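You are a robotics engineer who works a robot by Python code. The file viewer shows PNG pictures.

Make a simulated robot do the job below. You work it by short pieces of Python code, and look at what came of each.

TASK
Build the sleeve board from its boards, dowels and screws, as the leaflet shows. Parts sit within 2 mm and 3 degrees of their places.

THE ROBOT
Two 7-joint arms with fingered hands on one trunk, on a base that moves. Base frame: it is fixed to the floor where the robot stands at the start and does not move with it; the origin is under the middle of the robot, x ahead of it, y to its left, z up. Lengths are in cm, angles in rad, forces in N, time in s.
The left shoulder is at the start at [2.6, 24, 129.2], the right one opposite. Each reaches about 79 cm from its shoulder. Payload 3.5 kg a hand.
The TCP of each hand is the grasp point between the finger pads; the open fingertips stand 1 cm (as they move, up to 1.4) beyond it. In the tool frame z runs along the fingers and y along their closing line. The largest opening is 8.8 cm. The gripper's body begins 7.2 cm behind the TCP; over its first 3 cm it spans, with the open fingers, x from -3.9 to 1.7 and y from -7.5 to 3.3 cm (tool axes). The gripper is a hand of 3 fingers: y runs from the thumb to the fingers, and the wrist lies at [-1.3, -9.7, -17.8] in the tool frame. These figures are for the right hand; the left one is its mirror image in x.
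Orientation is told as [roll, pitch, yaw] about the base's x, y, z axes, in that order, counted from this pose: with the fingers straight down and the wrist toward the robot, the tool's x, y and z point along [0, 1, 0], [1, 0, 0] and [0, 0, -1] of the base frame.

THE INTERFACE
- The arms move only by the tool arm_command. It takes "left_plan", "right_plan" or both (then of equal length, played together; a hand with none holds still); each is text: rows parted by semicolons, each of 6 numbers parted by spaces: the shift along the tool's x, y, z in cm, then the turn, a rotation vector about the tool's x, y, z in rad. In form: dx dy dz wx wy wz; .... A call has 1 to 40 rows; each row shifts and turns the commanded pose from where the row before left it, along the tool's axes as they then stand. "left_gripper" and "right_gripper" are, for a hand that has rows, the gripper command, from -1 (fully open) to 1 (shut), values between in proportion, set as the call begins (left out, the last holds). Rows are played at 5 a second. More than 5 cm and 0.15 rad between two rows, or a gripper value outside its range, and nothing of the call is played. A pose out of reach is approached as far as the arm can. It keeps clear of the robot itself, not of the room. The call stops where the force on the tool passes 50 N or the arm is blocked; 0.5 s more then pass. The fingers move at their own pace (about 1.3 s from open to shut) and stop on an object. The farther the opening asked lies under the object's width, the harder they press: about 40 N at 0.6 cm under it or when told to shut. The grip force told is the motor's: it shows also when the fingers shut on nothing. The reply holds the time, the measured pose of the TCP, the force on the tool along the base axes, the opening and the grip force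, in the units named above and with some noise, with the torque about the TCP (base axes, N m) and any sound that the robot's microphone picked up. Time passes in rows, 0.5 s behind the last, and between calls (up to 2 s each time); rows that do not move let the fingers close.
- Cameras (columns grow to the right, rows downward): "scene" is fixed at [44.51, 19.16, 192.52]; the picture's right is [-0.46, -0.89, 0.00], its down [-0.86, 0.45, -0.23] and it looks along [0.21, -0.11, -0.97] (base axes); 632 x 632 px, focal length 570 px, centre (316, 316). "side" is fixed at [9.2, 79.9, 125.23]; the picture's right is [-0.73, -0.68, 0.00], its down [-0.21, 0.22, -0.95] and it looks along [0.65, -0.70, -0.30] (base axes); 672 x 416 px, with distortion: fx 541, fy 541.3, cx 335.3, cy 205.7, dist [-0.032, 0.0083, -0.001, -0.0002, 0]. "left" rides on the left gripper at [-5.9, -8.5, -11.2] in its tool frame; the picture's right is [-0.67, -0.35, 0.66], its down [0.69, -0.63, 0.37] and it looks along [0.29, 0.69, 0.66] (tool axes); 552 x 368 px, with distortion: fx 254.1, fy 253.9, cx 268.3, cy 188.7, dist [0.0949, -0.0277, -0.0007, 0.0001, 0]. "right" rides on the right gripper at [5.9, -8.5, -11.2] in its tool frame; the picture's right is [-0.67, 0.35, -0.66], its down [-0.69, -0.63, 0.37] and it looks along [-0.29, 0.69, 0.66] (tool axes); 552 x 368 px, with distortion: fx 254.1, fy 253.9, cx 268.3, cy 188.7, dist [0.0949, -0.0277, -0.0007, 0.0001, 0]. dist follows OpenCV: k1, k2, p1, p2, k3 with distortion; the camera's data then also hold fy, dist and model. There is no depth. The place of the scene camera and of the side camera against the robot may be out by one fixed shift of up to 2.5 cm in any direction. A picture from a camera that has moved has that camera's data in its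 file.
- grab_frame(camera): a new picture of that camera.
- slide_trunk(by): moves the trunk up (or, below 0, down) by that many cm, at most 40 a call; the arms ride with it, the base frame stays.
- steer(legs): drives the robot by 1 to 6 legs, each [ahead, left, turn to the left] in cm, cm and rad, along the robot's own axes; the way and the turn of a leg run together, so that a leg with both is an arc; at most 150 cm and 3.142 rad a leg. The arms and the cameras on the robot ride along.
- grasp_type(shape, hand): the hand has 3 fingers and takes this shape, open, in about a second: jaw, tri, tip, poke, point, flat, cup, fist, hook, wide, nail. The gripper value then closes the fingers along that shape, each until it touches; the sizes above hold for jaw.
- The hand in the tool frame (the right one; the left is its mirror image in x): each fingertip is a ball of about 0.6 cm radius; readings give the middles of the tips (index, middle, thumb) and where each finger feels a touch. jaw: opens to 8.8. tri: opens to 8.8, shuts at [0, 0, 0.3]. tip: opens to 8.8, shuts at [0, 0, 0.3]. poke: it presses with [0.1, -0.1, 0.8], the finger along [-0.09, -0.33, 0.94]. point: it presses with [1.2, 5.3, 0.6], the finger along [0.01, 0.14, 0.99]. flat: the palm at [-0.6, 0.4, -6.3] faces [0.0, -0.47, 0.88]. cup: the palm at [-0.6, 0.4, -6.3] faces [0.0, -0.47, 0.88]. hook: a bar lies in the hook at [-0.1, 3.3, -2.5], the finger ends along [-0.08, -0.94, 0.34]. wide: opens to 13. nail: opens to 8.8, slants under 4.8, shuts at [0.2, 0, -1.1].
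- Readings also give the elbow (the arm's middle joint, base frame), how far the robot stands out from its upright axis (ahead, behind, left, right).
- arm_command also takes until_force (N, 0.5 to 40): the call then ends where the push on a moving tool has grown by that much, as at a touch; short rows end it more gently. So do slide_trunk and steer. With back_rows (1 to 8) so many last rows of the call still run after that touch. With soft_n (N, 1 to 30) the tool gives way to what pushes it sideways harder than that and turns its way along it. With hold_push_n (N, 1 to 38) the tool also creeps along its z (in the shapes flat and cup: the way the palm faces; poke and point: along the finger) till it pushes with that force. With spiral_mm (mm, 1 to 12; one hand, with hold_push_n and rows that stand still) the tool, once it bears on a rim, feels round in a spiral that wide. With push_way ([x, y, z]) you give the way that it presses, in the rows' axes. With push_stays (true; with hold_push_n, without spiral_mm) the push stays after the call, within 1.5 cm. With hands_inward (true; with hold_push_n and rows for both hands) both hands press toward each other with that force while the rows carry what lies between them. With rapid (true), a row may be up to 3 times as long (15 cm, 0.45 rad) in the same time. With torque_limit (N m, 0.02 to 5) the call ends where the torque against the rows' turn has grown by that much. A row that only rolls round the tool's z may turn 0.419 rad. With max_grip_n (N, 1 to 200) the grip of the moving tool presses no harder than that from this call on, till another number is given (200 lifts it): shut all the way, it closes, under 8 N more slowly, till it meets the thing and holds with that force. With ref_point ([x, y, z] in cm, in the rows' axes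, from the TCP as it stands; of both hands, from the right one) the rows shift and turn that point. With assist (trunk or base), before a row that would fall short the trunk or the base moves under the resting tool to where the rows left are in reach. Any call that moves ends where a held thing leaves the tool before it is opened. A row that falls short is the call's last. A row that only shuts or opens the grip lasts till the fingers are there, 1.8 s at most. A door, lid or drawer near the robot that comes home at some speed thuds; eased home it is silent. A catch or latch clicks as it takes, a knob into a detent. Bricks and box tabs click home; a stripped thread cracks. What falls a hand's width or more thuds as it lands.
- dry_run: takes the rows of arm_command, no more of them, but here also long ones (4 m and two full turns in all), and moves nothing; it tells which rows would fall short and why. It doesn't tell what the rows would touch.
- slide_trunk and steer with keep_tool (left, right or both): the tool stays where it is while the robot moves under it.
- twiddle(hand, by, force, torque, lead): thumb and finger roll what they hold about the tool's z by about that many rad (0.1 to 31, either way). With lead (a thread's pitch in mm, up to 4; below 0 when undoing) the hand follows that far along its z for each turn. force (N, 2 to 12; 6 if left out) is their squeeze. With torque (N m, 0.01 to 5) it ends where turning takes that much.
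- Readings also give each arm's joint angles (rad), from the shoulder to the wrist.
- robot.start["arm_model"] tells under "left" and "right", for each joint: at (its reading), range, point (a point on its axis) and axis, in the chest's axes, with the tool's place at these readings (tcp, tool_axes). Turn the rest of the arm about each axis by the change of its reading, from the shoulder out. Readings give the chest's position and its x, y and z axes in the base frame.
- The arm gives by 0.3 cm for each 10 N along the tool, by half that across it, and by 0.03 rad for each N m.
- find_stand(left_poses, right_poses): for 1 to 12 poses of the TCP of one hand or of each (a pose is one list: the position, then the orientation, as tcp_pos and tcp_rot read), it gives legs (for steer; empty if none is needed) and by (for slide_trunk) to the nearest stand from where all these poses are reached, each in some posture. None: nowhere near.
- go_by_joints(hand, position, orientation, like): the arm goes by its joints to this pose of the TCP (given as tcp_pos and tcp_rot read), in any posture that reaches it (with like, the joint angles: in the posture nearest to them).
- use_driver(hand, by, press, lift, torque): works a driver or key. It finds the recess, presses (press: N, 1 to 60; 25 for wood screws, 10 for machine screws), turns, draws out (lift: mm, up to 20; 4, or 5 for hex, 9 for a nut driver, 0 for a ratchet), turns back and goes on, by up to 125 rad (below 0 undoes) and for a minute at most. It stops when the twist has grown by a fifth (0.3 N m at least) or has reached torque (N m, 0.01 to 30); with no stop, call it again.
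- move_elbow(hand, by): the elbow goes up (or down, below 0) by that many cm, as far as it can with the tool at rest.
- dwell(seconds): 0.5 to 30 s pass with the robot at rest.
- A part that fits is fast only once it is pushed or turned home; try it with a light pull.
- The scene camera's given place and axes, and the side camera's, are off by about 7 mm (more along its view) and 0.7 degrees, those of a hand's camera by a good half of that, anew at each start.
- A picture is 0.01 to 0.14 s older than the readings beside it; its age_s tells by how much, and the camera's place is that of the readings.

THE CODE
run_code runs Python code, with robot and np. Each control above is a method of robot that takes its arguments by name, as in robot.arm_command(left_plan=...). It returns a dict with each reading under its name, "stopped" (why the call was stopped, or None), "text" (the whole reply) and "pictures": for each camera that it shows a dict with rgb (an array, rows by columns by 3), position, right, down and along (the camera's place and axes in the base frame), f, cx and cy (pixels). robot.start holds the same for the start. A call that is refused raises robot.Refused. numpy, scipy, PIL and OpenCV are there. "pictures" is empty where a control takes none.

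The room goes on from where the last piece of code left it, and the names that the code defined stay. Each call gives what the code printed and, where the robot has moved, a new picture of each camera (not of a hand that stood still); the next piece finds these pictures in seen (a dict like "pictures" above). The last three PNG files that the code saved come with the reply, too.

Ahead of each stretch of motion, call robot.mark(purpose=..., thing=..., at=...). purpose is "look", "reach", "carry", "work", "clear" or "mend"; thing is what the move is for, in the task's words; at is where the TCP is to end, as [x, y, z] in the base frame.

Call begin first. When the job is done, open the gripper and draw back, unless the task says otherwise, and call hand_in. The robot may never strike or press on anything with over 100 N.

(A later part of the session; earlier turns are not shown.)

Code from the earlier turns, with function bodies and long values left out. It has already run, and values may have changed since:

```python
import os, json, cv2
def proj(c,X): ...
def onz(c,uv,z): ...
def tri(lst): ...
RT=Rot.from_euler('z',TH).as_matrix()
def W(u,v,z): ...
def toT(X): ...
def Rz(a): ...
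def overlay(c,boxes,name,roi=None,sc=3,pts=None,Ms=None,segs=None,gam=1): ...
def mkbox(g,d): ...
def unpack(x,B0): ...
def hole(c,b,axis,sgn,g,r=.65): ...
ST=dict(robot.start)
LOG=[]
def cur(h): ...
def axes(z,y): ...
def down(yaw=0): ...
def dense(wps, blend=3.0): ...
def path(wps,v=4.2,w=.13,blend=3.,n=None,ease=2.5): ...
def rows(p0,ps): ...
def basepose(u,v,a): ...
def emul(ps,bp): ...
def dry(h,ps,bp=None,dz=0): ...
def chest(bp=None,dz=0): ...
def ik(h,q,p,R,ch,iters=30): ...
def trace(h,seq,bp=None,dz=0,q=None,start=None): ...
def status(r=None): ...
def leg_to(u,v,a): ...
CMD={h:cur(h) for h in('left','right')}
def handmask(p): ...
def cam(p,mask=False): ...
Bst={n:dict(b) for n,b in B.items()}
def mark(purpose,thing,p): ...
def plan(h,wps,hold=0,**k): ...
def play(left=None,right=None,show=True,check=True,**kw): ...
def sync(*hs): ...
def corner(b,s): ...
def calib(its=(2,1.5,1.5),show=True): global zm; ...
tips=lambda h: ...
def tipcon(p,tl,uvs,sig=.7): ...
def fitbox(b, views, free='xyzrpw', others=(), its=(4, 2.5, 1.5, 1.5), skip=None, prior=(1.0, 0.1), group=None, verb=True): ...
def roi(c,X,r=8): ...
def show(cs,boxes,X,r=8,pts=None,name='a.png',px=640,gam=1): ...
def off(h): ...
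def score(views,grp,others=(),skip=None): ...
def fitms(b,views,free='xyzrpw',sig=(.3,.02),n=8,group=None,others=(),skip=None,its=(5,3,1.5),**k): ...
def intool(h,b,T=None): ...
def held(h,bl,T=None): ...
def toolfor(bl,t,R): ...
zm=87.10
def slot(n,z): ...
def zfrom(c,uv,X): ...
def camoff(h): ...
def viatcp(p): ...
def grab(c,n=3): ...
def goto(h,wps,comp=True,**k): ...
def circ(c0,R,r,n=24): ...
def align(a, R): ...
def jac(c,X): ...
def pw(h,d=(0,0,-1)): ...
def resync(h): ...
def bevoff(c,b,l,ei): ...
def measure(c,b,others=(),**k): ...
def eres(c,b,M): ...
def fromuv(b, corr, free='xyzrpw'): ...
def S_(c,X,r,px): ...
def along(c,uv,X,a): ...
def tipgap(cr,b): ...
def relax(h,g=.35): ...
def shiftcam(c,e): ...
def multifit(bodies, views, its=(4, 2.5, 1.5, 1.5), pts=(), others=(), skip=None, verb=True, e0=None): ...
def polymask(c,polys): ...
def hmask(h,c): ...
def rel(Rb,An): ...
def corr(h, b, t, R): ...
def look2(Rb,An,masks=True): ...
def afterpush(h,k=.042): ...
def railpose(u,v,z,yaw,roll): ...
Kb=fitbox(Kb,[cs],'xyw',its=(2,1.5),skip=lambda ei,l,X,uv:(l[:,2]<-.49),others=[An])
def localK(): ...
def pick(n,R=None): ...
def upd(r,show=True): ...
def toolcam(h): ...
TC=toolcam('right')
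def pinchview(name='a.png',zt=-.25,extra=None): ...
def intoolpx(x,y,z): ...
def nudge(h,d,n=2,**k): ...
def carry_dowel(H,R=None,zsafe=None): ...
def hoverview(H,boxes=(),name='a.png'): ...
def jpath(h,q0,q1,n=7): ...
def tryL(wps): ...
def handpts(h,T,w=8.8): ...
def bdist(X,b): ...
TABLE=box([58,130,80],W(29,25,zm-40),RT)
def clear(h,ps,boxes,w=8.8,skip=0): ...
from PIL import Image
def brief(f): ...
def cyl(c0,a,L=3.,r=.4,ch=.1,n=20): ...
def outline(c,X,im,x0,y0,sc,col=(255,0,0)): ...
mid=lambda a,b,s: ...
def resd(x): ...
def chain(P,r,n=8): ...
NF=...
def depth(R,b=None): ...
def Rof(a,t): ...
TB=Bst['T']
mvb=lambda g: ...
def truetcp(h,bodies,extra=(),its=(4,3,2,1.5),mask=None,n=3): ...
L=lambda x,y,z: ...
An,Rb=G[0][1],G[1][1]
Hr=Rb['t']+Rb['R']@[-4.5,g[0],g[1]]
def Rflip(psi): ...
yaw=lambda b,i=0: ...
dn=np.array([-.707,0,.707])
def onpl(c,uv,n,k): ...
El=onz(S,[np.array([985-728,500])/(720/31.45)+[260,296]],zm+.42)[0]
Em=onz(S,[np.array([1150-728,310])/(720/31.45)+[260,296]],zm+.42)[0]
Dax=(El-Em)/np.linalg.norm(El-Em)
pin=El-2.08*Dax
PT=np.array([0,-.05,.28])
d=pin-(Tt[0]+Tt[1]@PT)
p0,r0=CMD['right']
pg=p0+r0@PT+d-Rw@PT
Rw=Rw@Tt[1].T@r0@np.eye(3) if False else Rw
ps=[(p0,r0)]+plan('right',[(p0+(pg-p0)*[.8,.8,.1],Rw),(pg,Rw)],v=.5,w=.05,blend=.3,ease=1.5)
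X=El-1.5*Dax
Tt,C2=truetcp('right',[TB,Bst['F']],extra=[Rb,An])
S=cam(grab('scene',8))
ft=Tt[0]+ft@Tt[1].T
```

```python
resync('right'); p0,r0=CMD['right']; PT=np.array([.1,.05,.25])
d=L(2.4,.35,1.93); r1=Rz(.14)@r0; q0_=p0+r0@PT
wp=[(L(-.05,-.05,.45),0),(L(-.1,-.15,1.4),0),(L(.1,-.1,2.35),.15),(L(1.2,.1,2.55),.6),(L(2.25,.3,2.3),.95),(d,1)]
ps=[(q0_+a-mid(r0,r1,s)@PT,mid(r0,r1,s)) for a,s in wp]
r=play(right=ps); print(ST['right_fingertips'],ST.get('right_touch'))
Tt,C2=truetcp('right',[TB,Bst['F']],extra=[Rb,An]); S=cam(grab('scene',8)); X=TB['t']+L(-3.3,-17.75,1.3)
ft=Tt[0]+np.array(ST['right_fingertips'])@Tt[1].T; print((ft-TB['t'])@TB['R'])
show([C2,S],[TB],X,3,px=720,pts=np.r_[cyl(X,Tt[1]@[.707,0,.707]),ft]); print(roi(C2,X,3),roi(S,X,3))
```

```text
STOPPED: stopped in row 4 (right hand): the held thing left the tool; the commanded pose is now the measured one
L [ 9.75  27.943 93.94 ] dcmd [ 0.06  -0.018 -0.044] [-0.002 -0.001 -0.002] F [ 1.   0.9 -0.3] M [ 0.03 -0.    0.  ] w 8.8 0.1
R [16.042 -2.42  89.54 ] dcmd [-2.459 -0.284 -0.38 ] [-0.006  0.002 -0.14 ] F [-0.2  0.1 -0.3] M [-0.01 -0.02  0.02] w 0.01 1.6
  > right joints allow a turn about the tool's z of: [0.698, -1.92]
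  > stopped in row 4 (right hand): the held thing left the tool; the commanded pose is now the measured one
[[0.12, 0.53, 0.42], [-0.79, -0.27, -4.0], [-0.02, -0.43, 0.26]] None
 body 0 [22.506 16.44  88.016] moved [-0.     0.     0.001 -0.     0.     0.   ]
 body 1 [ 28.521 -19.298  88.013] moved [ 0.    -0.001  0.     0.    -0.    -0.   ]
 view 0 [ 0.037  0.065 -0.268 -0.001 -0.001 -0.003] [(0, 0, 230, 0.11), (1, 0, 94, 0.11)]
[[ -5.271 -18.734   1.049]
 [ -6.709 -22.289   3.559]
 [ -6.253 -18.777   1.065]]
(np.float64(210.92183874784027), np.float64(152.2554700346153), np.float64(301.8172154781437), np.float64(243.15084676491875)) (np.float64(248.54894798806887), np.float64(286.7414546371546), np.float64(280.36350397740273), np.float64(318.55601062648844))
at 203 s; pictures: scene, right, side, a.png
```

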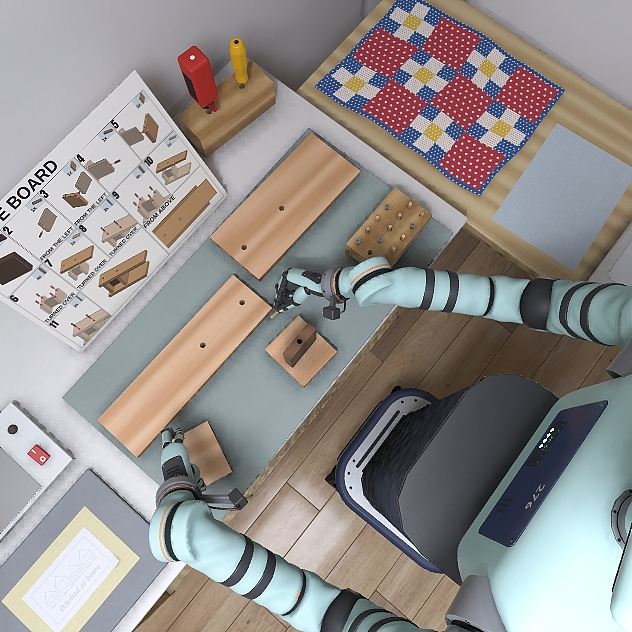

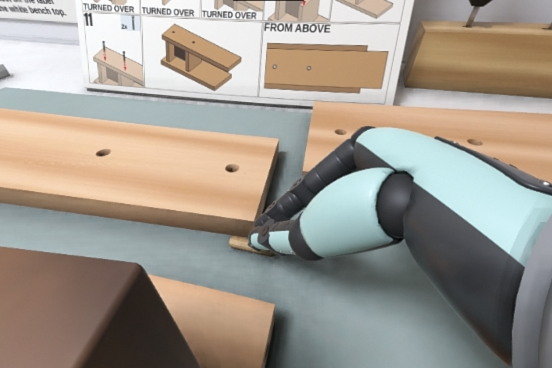

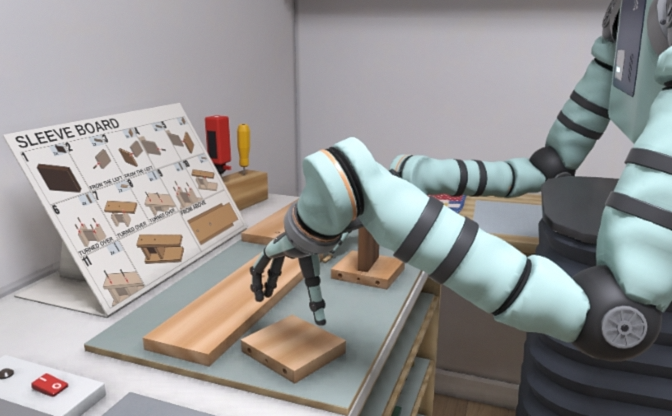

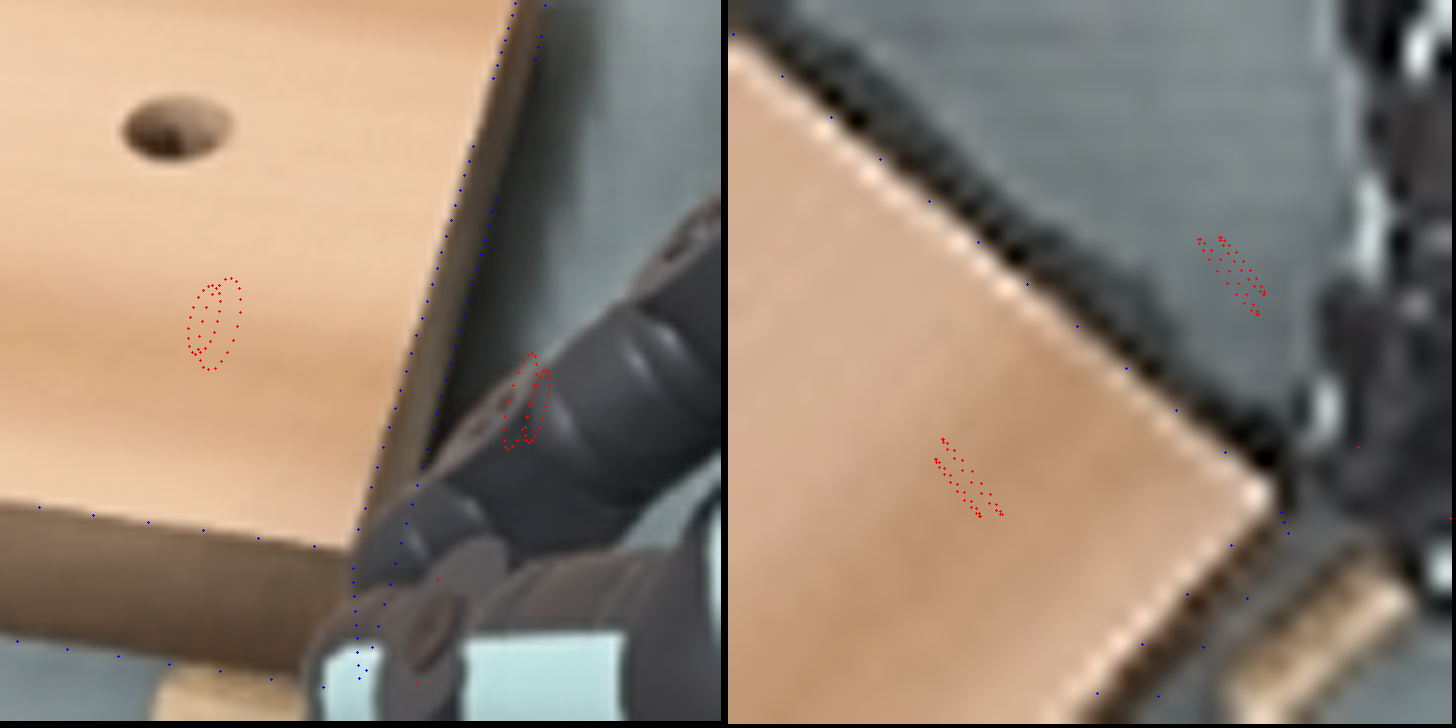

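```python
print(set(l.get('right_shape') for l in LOG),set(l.get('left_shape') for l in LOG))
sync('right')
sc=720/31.81; El=onz(S,[np.array([1245-728,690])/sc+[248,286]],zm+.42)[0]; Em=onz(S,[np.array([1390-728,585])/sc+[248,286]],zm+.42)[0]
print((El-TB['t'])@TB['R'],(Em-TB['t'])@TB['R'])
X=W(16.2,-1.5,zm+.4); show([C2,S],[TB],X,3,px=720); print(roi(C2,X,3),roi(S,X,3))
```

```text
{'nail', 'poke', 'jaw', 'tip', 'wide'} {'jaw'}
[ -5.603 -16.768  -0.481] [ -5.921 -18.24   -0.481]
(np.float64(208.1006602641173), np.float64(199.73539989797575), np.float64(300.44044846696005), np.float64(292.0751881008185)) (np.float64(260.54080986034876), np.float64(296.1587747037878), np.float64(291.9927258372636), np.float64(327.61069068070265))
at 203 s; pictures: a.png
```

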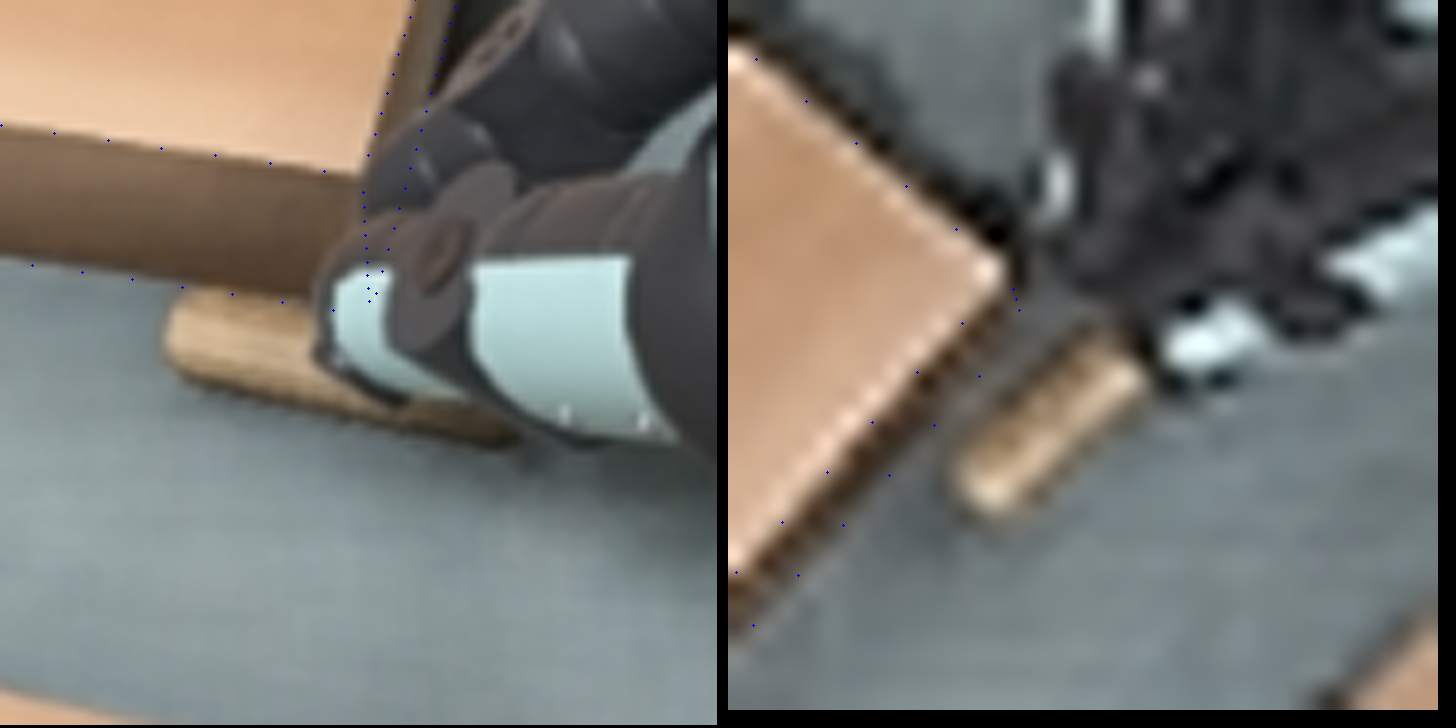

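```python
p0,r0=CMD['right']; pg=p0+L(-.15,0,-1.2)
mark('mend','dropped dowel',W(17,-9,88))
r=play(right=[(p0,r0)]+plan('right',[(pg,r0)],v=.5,ease=1.5),right_gripper=.62,until_force=6,show=False); assert not r['stopped']
r=play(right=[CMD['right']]*7,right_gripper=1,max_grip_n=6,hold_push_n=4,push_way=pw('right'))
print(ST['right_fingertips'],ST.get('right_touch'))
resync('right'); p0,r0=CMD['right']; PT=np.array([.1,.05,.25]); q0_=p0+r0@PT; r1=Rz(.85)@r0; p1=W(17.0,-8.3,0); p1[2]=q0_[2]
wps=[(q0_+RT@[-.2,-2.2,0]-r0@PT,r0),(p1-r1@PT,r1)]
ps=plan('right',wps,v=.9,w=.1,blend=1,ease=2); clear('right',ps,{'rail':Rb,'A':An,'K':Kb,'F':Bst['F']},w=.6); print(len(ps))
if .1<ST['right_grip_width']<.9:
    r=play(right=ps,max_grip_n=4,hold_push_n=3,push_way=pw('right')); print(ST['right_fingertips'],ST.get('right_touch'))
```

```text
L [ 9.724 27.932 93.94 ] dcmd [ 0.034 -0.029 -0.044] [-0.001 -0.001 -0.002] F [ 0.  -0.7 -0.6] M [ 0.01 -0.   -0.03] w 8.8 0.1
R [15.947 -2.542 88.25 ] dcmd [ 0.054 -0.127 -0.09 ] [ 0.002 -0.002 -0.   ] F [ 0.1 -0.3  4.9] M [0.05 0.02 0.  ] w 0.0 5.2
  > right_touch: [[-0.05, 0.15, 0.6], -, [-0.1, -0.45, 0.5]]
  > right joints allow a turn about the tool's z of: [0.698, -1.745]
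[[0.23, 0.34, 0.43], [-0.73, -0.31, -4.66], [0.11, -0.72, 0.28]] [[-0.05, 0.15, 0.6], None, [-0.1, -0.45, 0.5]]
right {'rail': (1.4, 'row', 0, 'pt', 15), 'A': (1.1, 'row', 0, 'pt', 7), 'K': (1.2, 'row', 7, 'pt', 13), 'F': (1.2, 'row', 12, 'pt', 4)}
13
at 207 s; pictures: scene, right, side
```

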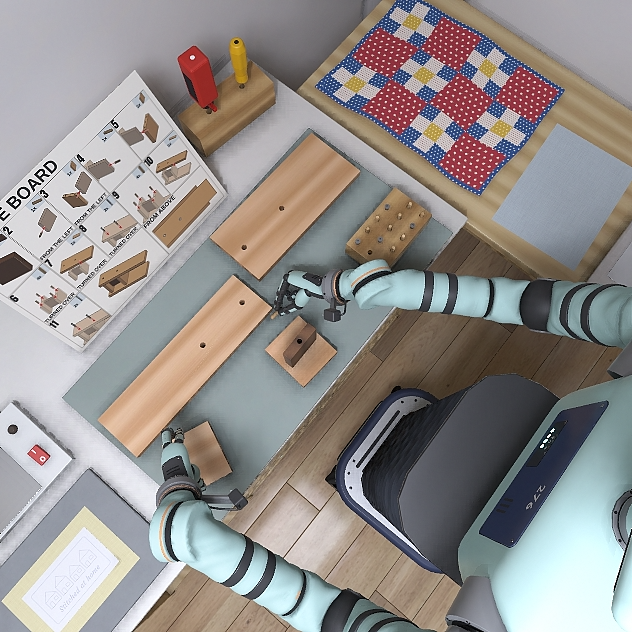

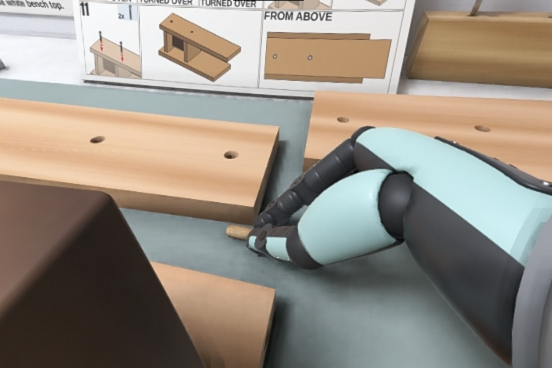

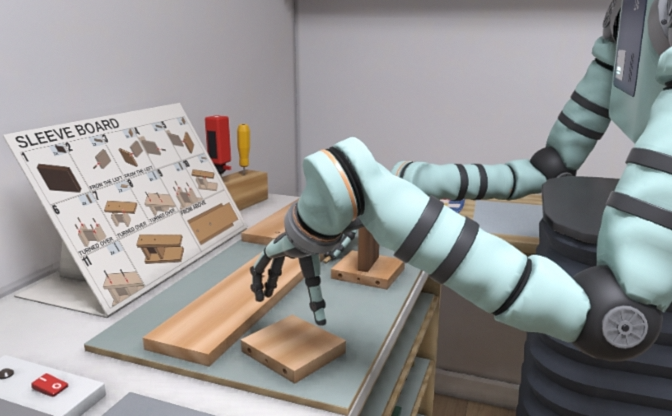

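```python
def Rtilt(yaw_,t): return RT@Rz(yaw_)@RT.T@axes([0,np.sin(t),-np.cos(t)],[1,0,0])
r1=Rtilt(.6,.35); rm=Rtilt(-.05,.68)
wps=[(q0_+RT@[-.1,-2.5,0]-rm@PT,rm),(p1-r1@PT,r1)]
ps=plan('right',wps,v=.9,w=.1,blend=1,ease=2); clear('right',ps,{'rail':Rb,'A':An,'K':Kb,'F':Bst['F']},w=.6); print(len(ps))
r=play(right=ps[:6],max_grip_n=3,hold_push_n=3,push_way=pw('right')); print(ST['right_fingertips'],ST.get('right_touch'))
```

```text
right {'rail': (1.5, 'row', 0, 'pt', 15), 'A': (1.1, 'row', 0, 'pt', 7), 'K': (3.8, 'row', 4, 'pt', 13), 'F': (1.8, 'row', 11, 'pt', 4)}
12
L [ 9.752 27.92  93.93 ] dcmd [ 0.061 -0.041 -0.054] [-0.001 -0.001 -0.002] F [ 0.2  0.1 -0.6] M [-0.01  0.04  0.  ] w 8.8 0.1
R [16.284 -6.119 88.18 ] dcmd [ 0.068 -0.085 -0.116] [ 0.002 -0.     0.005] F [0.5 0.6 1. ] M [0.   0.   0.02] w 0.0 2.9
  > right joints allow a turn about the tool's z of: [2.269, -0.175]
[[0.17, 0.18, 0.33], [-0.75, -0.26, -4.55], [0.12, -0.53, 0.21]] None
at 209 s; pictures: scene, right, side
```

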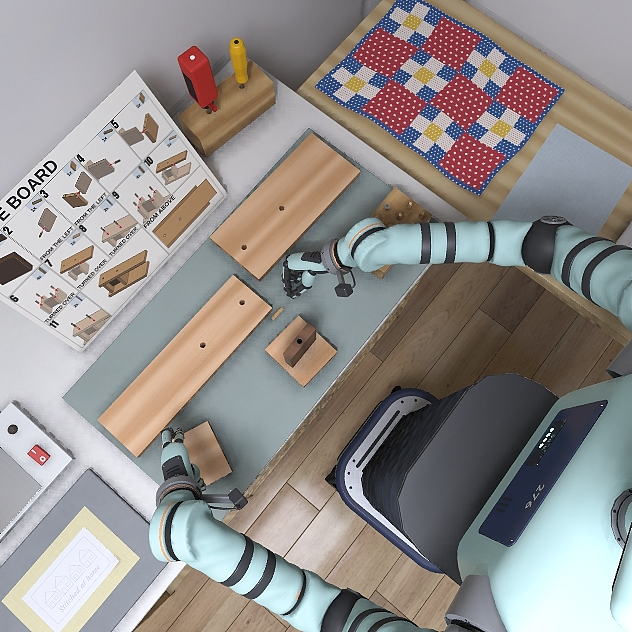

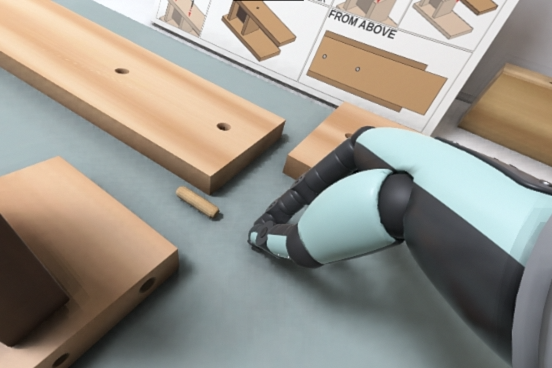

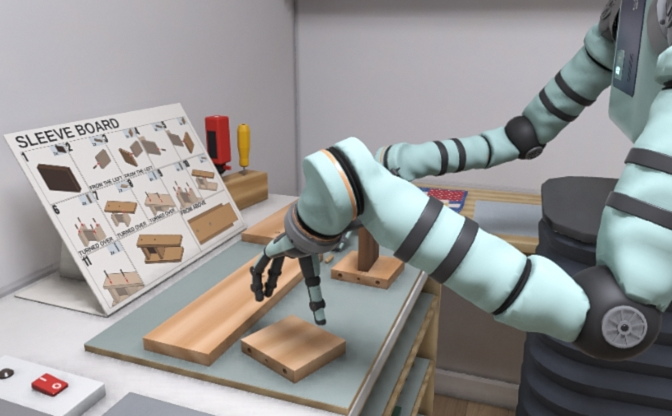

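```python
resync('right')
Tt,C2=truetcp('right',[TB,Bst['F']],extra=[Rb,An]); S=cam(grab('scene',8))
def fitdowel(views,c0,a0,L=3.):
    # lying dowel: silhouette ends picked by colour in each view
    out=[]
    for c in views:
        q=[int(t) for t in roi(c,c0,2.2)]; im=c['rgb'][q[1]:q[3],q[0]:q[2]].astype(float); im=cv2.resize(im,None,fx=4,fy=4,interpolation=cv2.INTER_CUBIC)
        m=((im[...,0]-im[...,2])/(im.sum(2)+1)>.04).astype(np.uint8); n,lab=cv2.connectedComponents(m); uv=(proj(c,c0)[0]-q[:2])*4; m=lab==lab[int(uv[1]),int(uv[0])]
        yy,xx=np.nonzero(m); P=onz(c,np.c_[xx+.5,yy+.5]/4+q[:2],c0[2]); mu=P.mean(0); w_,V=np.linalg.eigh(np.cov((P-mu).T)); a=V[:,2]*np.sign(V[:,2]@a0); s=(P-mu)@a
        out.append((mu+a*(s.max()+s.min())/2,a)); print(' dowel',toT(out[-1][0]),'yaw %.3f'%np.arctan2(-(a@RT)[0],(a@RT)[1]),'len %.2f'%np.ptp(s),m.sum())
    return out
c0=onz(C2,[(198,202)],zm+.4)[0]; o=fitdowel([C2,S],c0,RT[:,1]); Dc,Dax=o[0]
print((Dc+1.5*Dax-TB['t'])@TB['R'])
show([C2,S],[TB],Dc,3,px=600,pts=cyl(Dc,Dax))
```

```text
body 0 [22.506 16.43  88.013] moved [-0.    -0.01  -0.002  0.    -0.     0.   ]
 body 1 [ 28.52  -19.287  88.016] moved [-0.     0.009  0.003  0.     0.    -0.   ]
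 view 0 [ 0.058  0.091 -0.199 -0.003  0.    -0.005] [(0, 0, 255, 0.08), (1, 0, 65, 0.08)]
 dowel [15.887 -1.337 87.513] yaw -0.068 len 3.34 9930
 dowel [15.864 -1.399 87.513] yaw -0.035 len 3.16 1176
[ -6.04  -16.463  -0.501]
at 209 s; pictures: a.png
```

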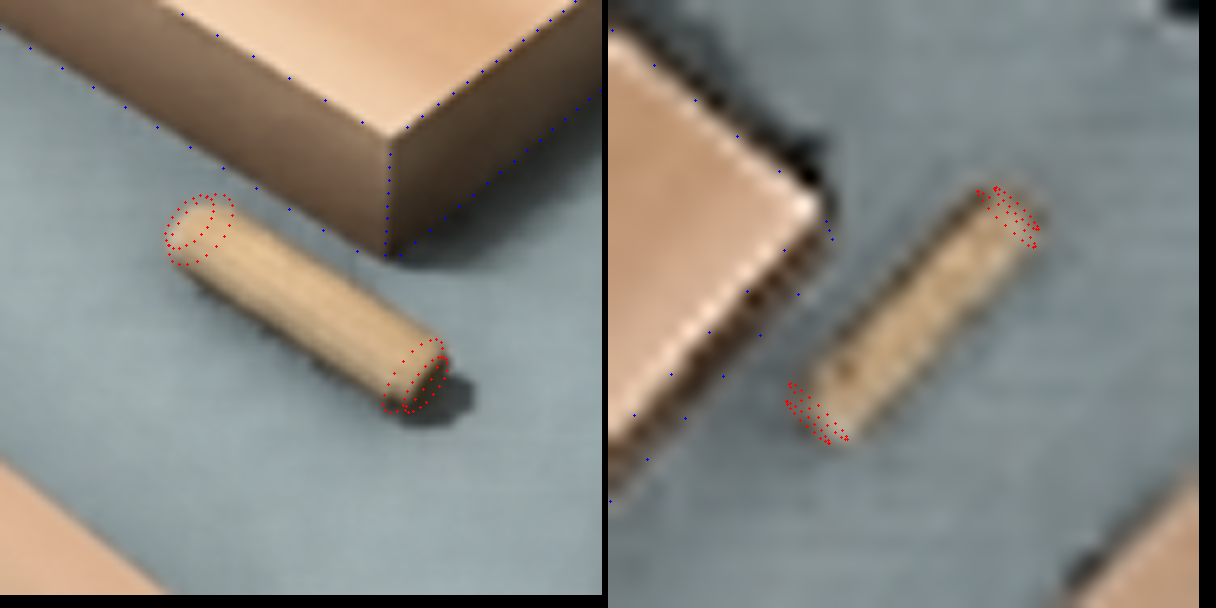

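```python
Rpush=down(1.54); IT=np.array([-.2,3.05,.28]); ip=TB['t']+L(-6.55,-15.45,0); ip[2]=zm+.8
pgp=ip-Rpush@IT; p0,r0=CMD['right']
ps=plan('right',[(p0+RT@[0,0,2.5],mid(r0,Rpush,.15)),(pgp+RT@[0,-1,3.6],mid(r0,Rpush,.9)),(pgp+[0,0,3.0],Rpush)],v=2.5,blend=1.2)
clear('right',ps,{'rail':Rb,'A':An,'K':Kb},w=5); clear('right',[(pgp,Rpush),(pgp+L(0,-10,0),Rpush)],{'rail':Rb,'A':An,'K':Kb},w=5)
mark('mend','dropped dowel',pgp)
r=play(right=ps,right_gripper=-.2,show=False)
upd(robot.grasp_type(shape='jaw',hand='right'),False)
r=play(right=plan('right',[(pgp+[0,0,1.6],Rpush)],v=.45,ease=1),right_gripper=-.14); print(ST['right_fingertips'])
Tt,C2=truetcp('right',[TB,Bst['F']],extra=[Rb,An])
print(((Tt[0]+np.array(ST['right_fingertips'])@Tt[1].T)-TB['t'])@TB['R'])
```

```text
right {'rail': (5.2, 'row', 0, 'pt', 15), 'A': (2.3, 'row', 13, 'pt', 0), 'K': (4.0, 'row', 0, 'pt', 13)}
right {'rail': (5.0, 'row', 0, 'pt', 11), 'A': (1.5, 'row', 0, 'pt', 0), 'K': (3.5, 'row', 1, 'pt', 8)}
L [ 9.763 27.948 93.92 ] dcmd [ 0.073 -0.013 -0.064] [-0.002 -0.001 -0.002] F [ 0.2  0.7 -0.7] M [ 0.01 -0.01  0.01] w 8.8 0.1
R [15.215 -2.014 89.79 ] dcmd [ 0.001 -0.158 -0.003] [-0.    -0.001  0.002] F [-0.6  0.7  0. ] M [ 0.   -0.02  0.01] w 4.96 0.1
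  > right joints allow a turn about the tool's z of: [2.443, -0.524]
[[0.51, 3.11, 0.34], [-0.85, 3.05, 0.33], [0.04, -3.13, 0.3]]
 body 0 [22.511 16.428 88.015] moved [ 0.005 -0.011  0.001 -0.     0.     0.   ]
 body 1 [ 28.515 -19.286  88.013] moved [-0.005  0.011 -0.    -0.    -0.     0.   ]
 view 0 [ 0.13   0.114 -0.088  0.002  0.    -0.002] [(0, 0, 199, 0.09), (1, 0, 30, 0.08)]
[[ -7.112 -15.424   1.365]
 [ -5.752 -15.487   1.376]
 [ -6.652 -21.665   1.395]]
at 214 s; pictures: scene, right, side
```

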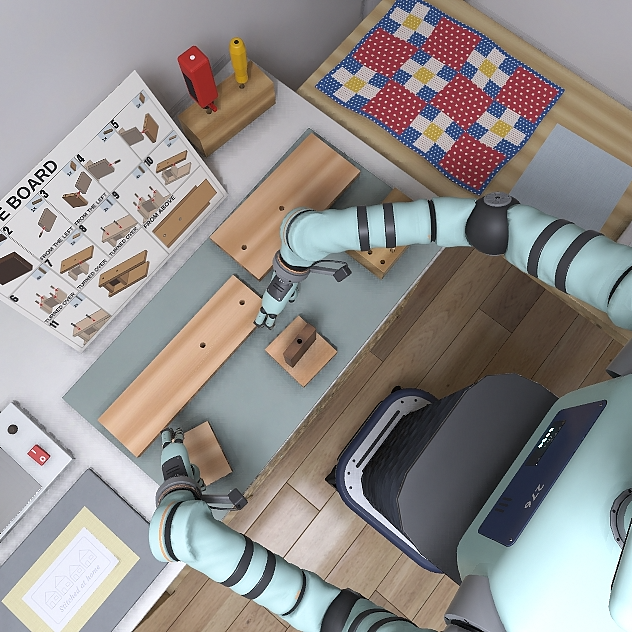

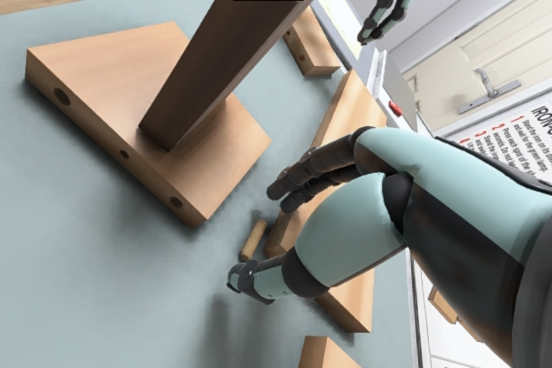

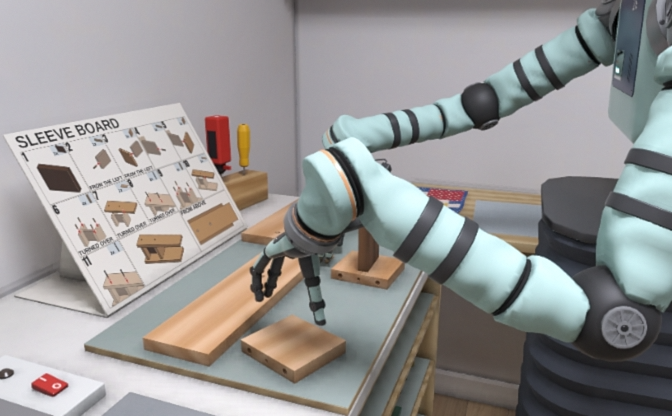

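```python
p0,r0=CMD['right']
ps=plan('right',[(p0+L(-.05,0,-1.5),r0),(p0+L(-.05,-3.0,-1.5),r0),(p0+L(.6,-9.8,-1.5),Rz(.1)@r0)],v=.7,blend=.35,ease=2.5)
mark('mend','dropped dowel',ps[-1][0])
r=play(right=ps,until_force=6); print(ST.get('right_touch'))
```

```text
L [ 9.766 27.903 93.94 ] dcmd [ 0.076 -0.058 -0.044] [-0.001 -0.001 -0.002] F [-0.4 -0.4 -0.9] M [-0.02 -0.01  0.  ] w 8.8 0.0
R [ 15.625 -11.783  88.22 ] dcmd [ 0.097 -0.114 -0.073] [ 0.004 -0.003 -0.002] F [0.4 0.2 0.2] M [ 0.02  0.07 -0.02] w 5.05 0.1
  > right_touch: [-, [-0.68, 3.12, 1.03], -]
  > right joints allow a turn about the tool's z of: [3.316, -0.524]
[None, [-0.68, 3.12, 1.03], None]
at 219 s; pictures: scene, right, side
```

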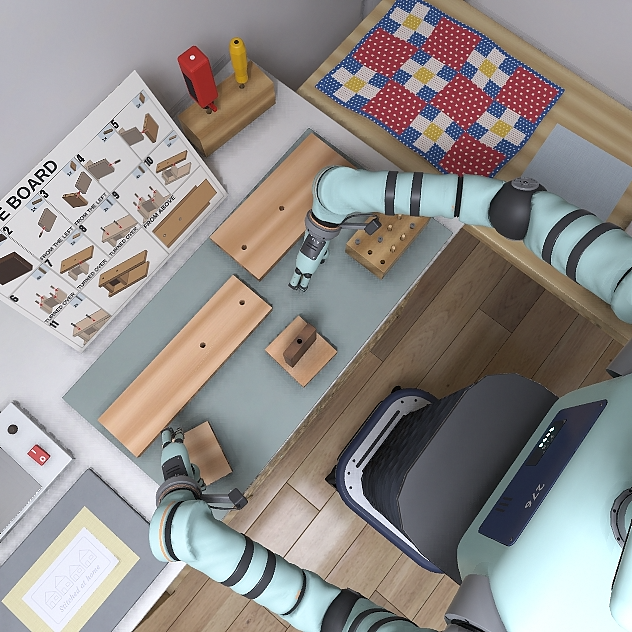

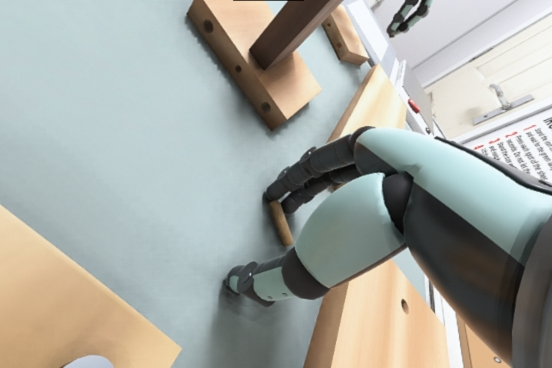

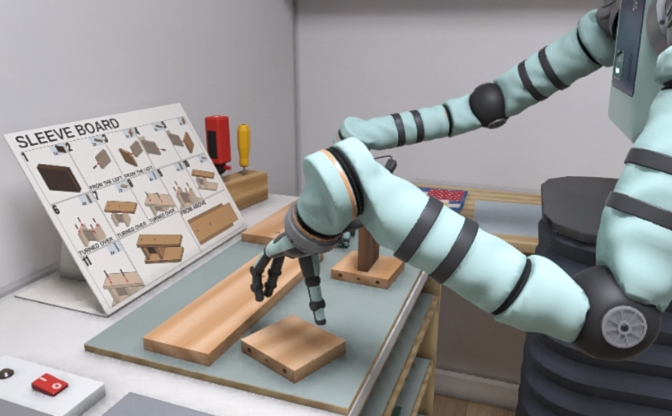

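```python
Tt,C2=truetcp('right',[TB,Bst['F']],extra=[Rb,An])
E=onz(C2,[(273,203),(290,243)],zm+.4); print(toT(E)); Dax=(E[0]-E[1])/np.linalg.norm(E[0]-E[1]); Dc=E[1]+1.45*Dax
yd=np.arctan2(-(Dax@RT)[0],(Dax@RT)[1]); print(yd,toT(Dc))
im=overlay(C2,[],None,roi=(245,185,325,265),sc=8); outline(C2,cyl(Dc,Dax),im,245,185,8); Image.fromarray(im).save('a.png')
Rn=down(yd); pn=Dc-.65*Dax-Rn@[.22,-.05,0]; p0,r0=CMD['right']
clear('right',[(np.r_[pn[:2],86.7],Rn)],{'rail':Rb,'A':An,'K':Kb,'F':Bst['F']},w=2)
clear('right',[(np.r_[pn[:2],90.6],Rn)],{'rail':Rb,'A':An,'K':Kb,'F':Bst['F']},w=8.8)
```

```text
body 0 [22.507 16.439 88.016] moved [ 0.001 -0.     0.001 -0.    -0.     0.   ]
 body 1 [ 28.519 -19.297  88.012] moved [-0.002 -0.    -0.001 -0.    -0.     0.   ]
 view 0 [ 0.21   0.129 -0.042 -0.001 -0.001 -0.001] [(0, 0, 163, 0.08), (1, 0, 62, 0.1)]
[[ 15.482  -9.116  87.513]
 [ 17.988 -10.406  87.513]]
1.0953056238155552 [16.699 -9.743 87.513]
right {'rail': (10.3, 'row', 0, 'pt', 5), 'A': (6.5, 'row', 0, 'pt', 3), 'K': (5.0, 'row', 0, 'pt', 9), 'F': (2.1, 'row', 0, 'pt', 4)}
right {'rail': (10.4, 'row', 0, 'pt', 5), 'A': (6.9, 'row', 0, 'pt', 0), 'K': (4.1, 'row', 0, 'pt', 2), 'F': (1.7, 'row', 0, 'pt', 1)}
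at 222 s; pictures: a.png
```

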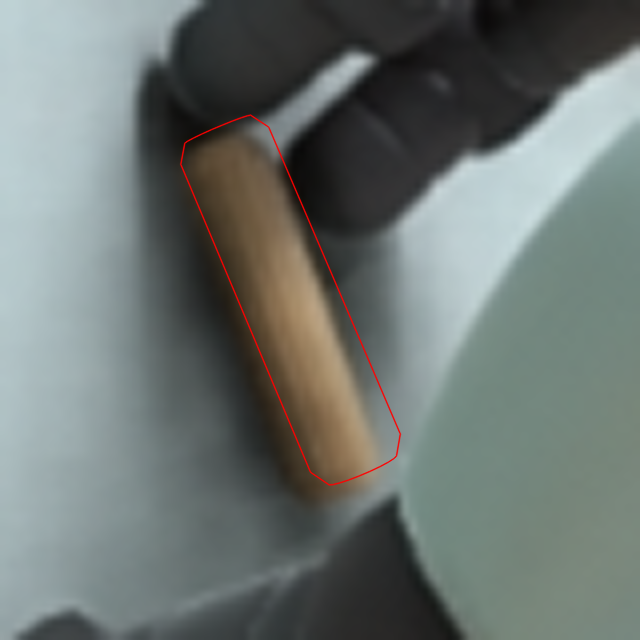

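```python
yd=1.03; Dax=RT@Rz(yd)@[0,1,0]; Dc=W(16.65,-9.9,zm+.4); Rn=down(yd); pn=Dc-.65*Dax-Rn@[.22,-.05,0]
mark('mend','dropped dowel',np.r_[pn[:2],86.7])
ps=plan('right',[(p0+RT@[0,.45,.3],r0),(p0+RT@[.2,.6,1.8],mid(r0,Rn,.1)),(np.r_[pn[:2],90.3],Rn)],v=1.3,blend=.5,ease=1.5)
r=play(right=ps,show=False)
upd(robot.grasp_type(shape='nail',hand='right'),False)
r=play(right=plan('right',[(np.r_[pn[:2],89.0],Rn)],v=.25,ease=1),right_gripper=.59,max_grip_n=200); print(ST['right_fingertips'])
Tt,C2=truetcp('right',[TB,Bst['F']],extra=[Rb,An]); S=cam(grab('scene',8))
ft=Tt[0]+np.array(ST['right_fingertips'])@Tt[1].T
show([C2,S],[],Dc,3,px=720,pts=np.r_[cyl(Dc,Dax),ft])
```

```text
L [ 9.757 27.907 93.93 ] dcmd [ 0.067 -0.054 -0.054] [-0.001 -0.001 -0.002] F [0.9 0.7 1.2] M [-0.02 -0.   -0.01] w 8.8 0.0
R [ 17.478 -10.365  88.93 ] dcmd [ 0.056 -0.06  -0.07 ] [ 0.002 -0.002  0.007] F [0.6 0.2 0.7] M [ 0.03 -0.04 -0.03] w 1.88 0.0
  > right joints allow a turn about the tool's z of: [2.793, -0.873]
[[0.28, 1.32, -1.09], [-0.79, -0.33, -4.06], [0.18, -1.43, -1.18]]
 body 0 [22.508 16.439 88.018] moved [ 0.002 -0.001  0.003 -0.     0.     0.   ]
 body 1 [ 28.518 -19.297  88.01 ] moved [-0.003  0.    -0.003 -0.    -0.     0.   ]
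 view 0 [ 0.144  0.12  -0.159 -0.001 -0.001 -0.004] [(0, 0, 162, 0.1), (1, 0, 37, 0.08)]
at 227 s; pictures: scene, right, side, a.png
```

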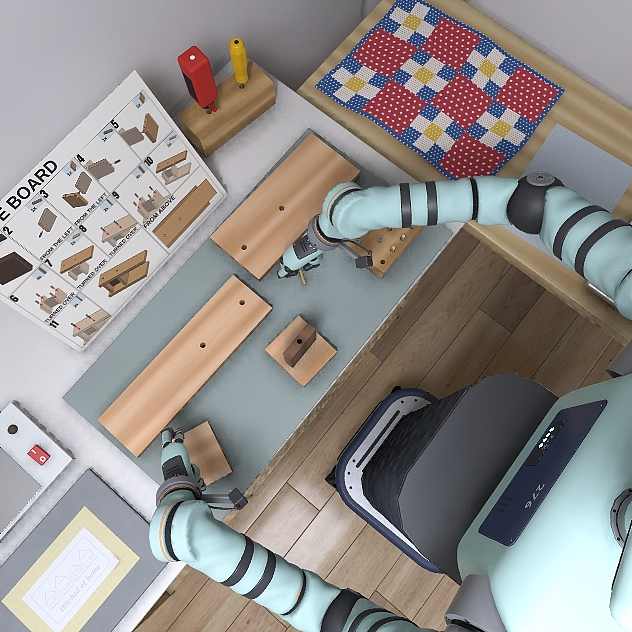

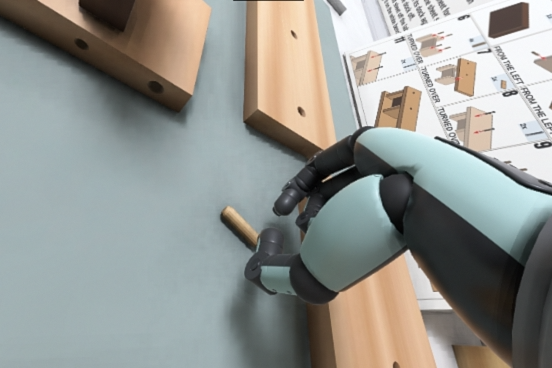

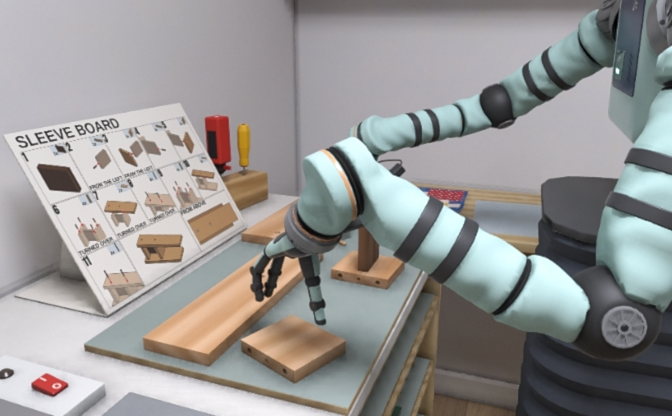

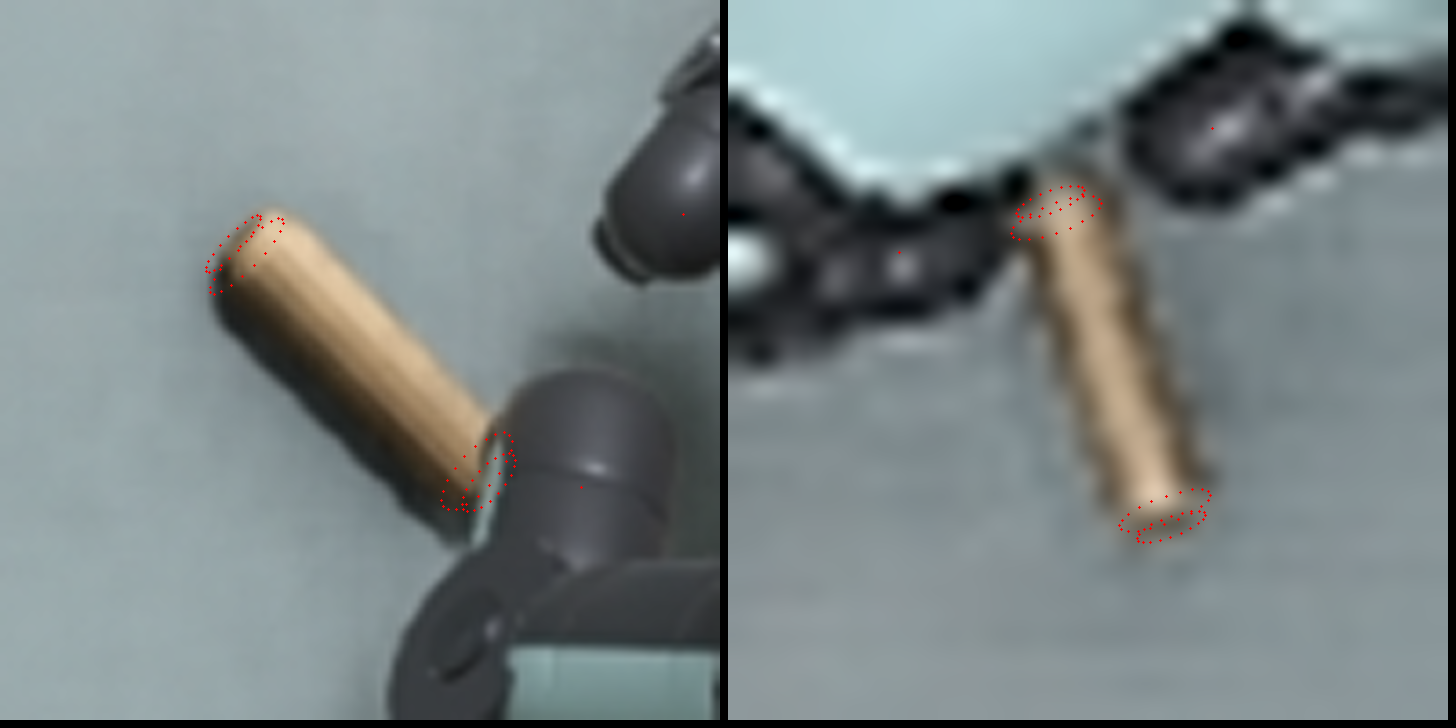

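```python
Dc=Dc-.17*Dax; d=(Dc-.5*Dax-ft[[0,2]].mean(0))*[1,1,0]; print(d@RT,Tt[0][2])
p0,r0=CMD['right']; pg=p0+d+[0,0,86.95-Tt[0][2]]
DA=np.array([np.cos(.15),0,np.sin(.15)]); DTo=np.array([.23,-.12,-.78])+2.0*DA
Rf=align(DA,RT@Rz(-.55)@RT.T@axes([1,0,0],[0,1,0])); ph=Hr+[0,0,.6]-Rf@DTo
def carry_nail(p0,r0):
    a=[(p0+[0,0,z],r0) for z in(.5,1.3,2.3)]
    return a+path([a[-1],(p0+RT@[-1.5,1.5,8],mid(r0,Rf,.3)),(ph+RT@[1.5,-2.2,1.3],mid(r0,Rf,.87)),(ph,Rf)],v=2.6,w=.14,blend=2,ease=2)
ps=carry_nail(pg,r0); print(len(ps)); clear('right',ps,{'rail':Rb,'A':An,'K':Kb,'tab':TABLE},w=.6,skip=7); print(dry('right',ps)[:60])
print([round(min((bdist(p+P@R.T,Rb)-r_).min() for P,r_ in NF),1) for p,R in ps[-8:]],bdist(np.array([p+R@DTo for p,R in ps[-8:]]),Rb))
r=play(right=plan('right',[(p0+(pg-p0)*[1,1,.4],r0),(pg,r0)],v=.7,blend=.3,ease=1.5),until_force=6,show=False); assert not r['stopped']
r=play(right=[CMD['right']]*4,hold_push_n=3.5,show=False); print(ST.get('right_touch'))
r=play(right=[CMD['right']]*6,right_gripper=1,max_grip_n=5,hold_push_n=3.5)
print(ST['right_fingertips'],ST.get('right_touch'))
cr=grab('right',3); overlay(dict(TC,rgb=cr['rgb']),[],'a.png',roi=(230,180,330,280),sc=8); None
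```

```text
[-0.194 -0.022  0.   ] 88.77396912661817
16
right {'rail': (2.4, 'row', 15, 'pt', 7), 'A': (8.6, 'row', 0, 'pt', 10), 'K': (5.3, 'row', 0, 'pt', 9), 'tab': (2.0, 'row', 0, 'pt', 7)}
every row is in reach
right fingertips at the last pose, as 
[np.float64(4.5), np.float64(3.9), np.float64(3.1), np.float64(2.6), np.float64(2.9), np.float64(2.9), np.float64(2.1), np.float64(1.8)] [5.374 3.974 2.645 1.623 1.683 1.586 0.81  0.555]
[None, None, [0.19, -1.21, -0.58]]
L [ 9.75  27.943 93.93 ] dcmd [ 0.06  -0.018 -0.054] [-0.002 -0.001 -0.002] F [-0.9  0.7  0.2] M [ 0.01  0.03 -0.01] w 8.8 0.0
R [ 17.376 -10.452  86.62 ] dcmd [ 0.148 -0.125 -0.556] [ 0.003 -0.003  0.007] F [0.8 1.4 4.2] M [ 0.    0.   -0.01] w 0.62 5.0
  > right_touch: [[0.38, 0.73, -0.9], -, [0.21, -0.44, -1.09]]
  > right joints allow a turn about the tool's z of: [2.618, -0.873]
[[0.28, 0.7, -1.12], [-0.77, -0.17, -4.69], [0.29, -0.89, -1.17]] [[0.38, 0.73, -0.9], None, [0.21, -0.44, -1.09]]
at 231 s; pictures: scene, right, side, a.png
```

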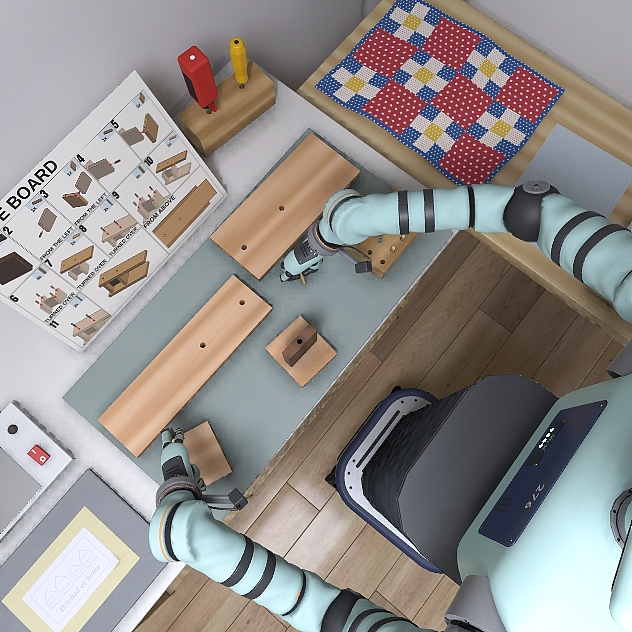

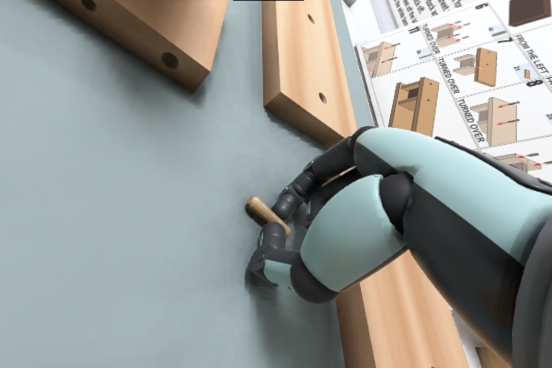

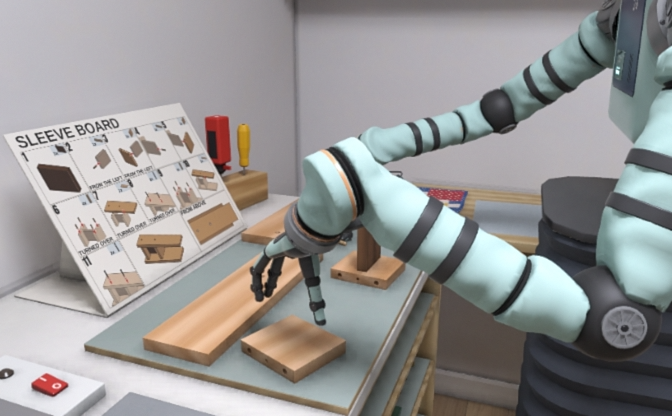

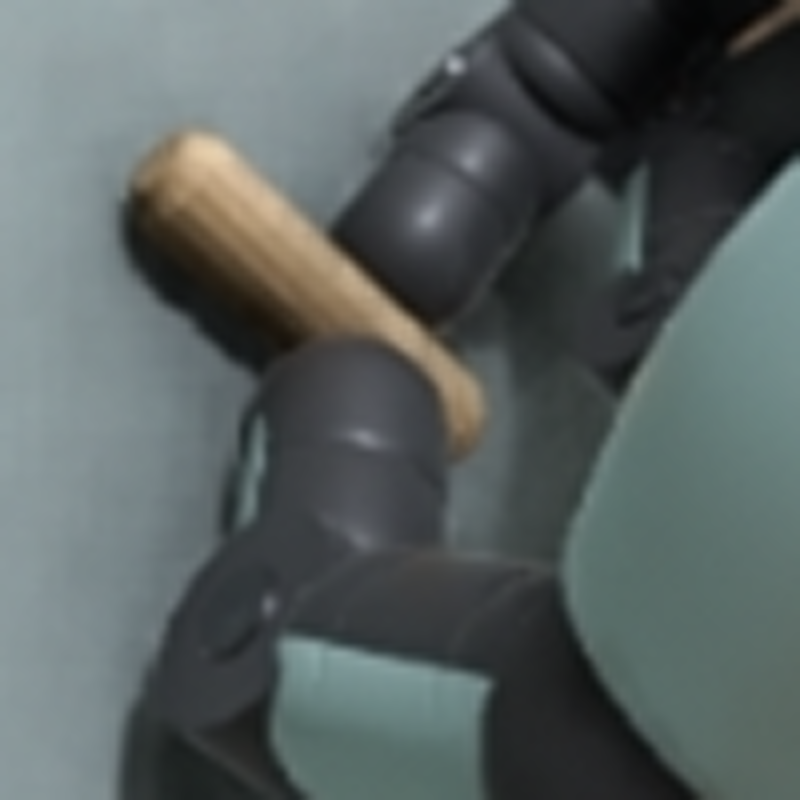

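```python
resync('right'); p0,r0=CMD['right']
e=onz(TC,[(230+170/8,180+165/8)],-1.0)[0]; print('free end',e)
DTo=np.array([.25,-.08,-.85])+np.clip(e[0]-.25,1.6,2.2)*DA; ph=Hr+[0,0,.6]-Rf@DTo
mark('carry','dowel',ph-[0,0,1.3])
r=play(right=carry_nail(p0,r0),max_grip_n=3.5); print(ST['right_fingertips'],ST.get('right_touch'))
cs_=grab('scene',8); cr=grab('right',4); S=cam(cs_); C=cam(cr)
im=overlay(dict(TC,rgb=cr['rgb']),[],None,roi=(220,180,300,260),sc=9,gam=.7); outline(TC,cyl(DTo-1.5*DA,DA),im,220,180,9)
im2=overlay(S,[Rb],None,roi=(282,322,318,358),sc=20,gam=.7,pts=circ(Hr,np.eye(3),.43))
Image.fromarray(np.concatenate([im,im2],1)).save('a.png')
```

```text
free end [ 2.241 -0.121 -1.   ]
L [ 9.767 27.957 93.92 ] dcmd [ 0.077 -0.004 -0.064] [-0.002 -0.001 -0.002] F [ 0.1 -0.2 -0.7] M [ 0.02 -0.01  0.02] w 8.8 0.0
R [  8.397   0.939 100.48 ] dcmd [-0.046 -0.228 -0.161] [ 0.004 -0.003  0.007] F [ 0.8 -0.2 -0.6] M [ 0.   -0.02  0.03] w 0.27 3.3
  > right_touch: [[-0.01, 0.22, -0.57], -, [0.04, -0.4, -0.7]]
  > right joints allow a turn about the tool's z of: [1.222, -1.745]
[[0.34, 0.55, -1.14], [-0.64, -0.17, -4.6], [0.29, -0.89, -1.17]] [[-0.01, 0.22, -0.57], None, [0.04, -0.4, -0.7]]
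at 235 s; pictures: scene, right, side, a.png
```

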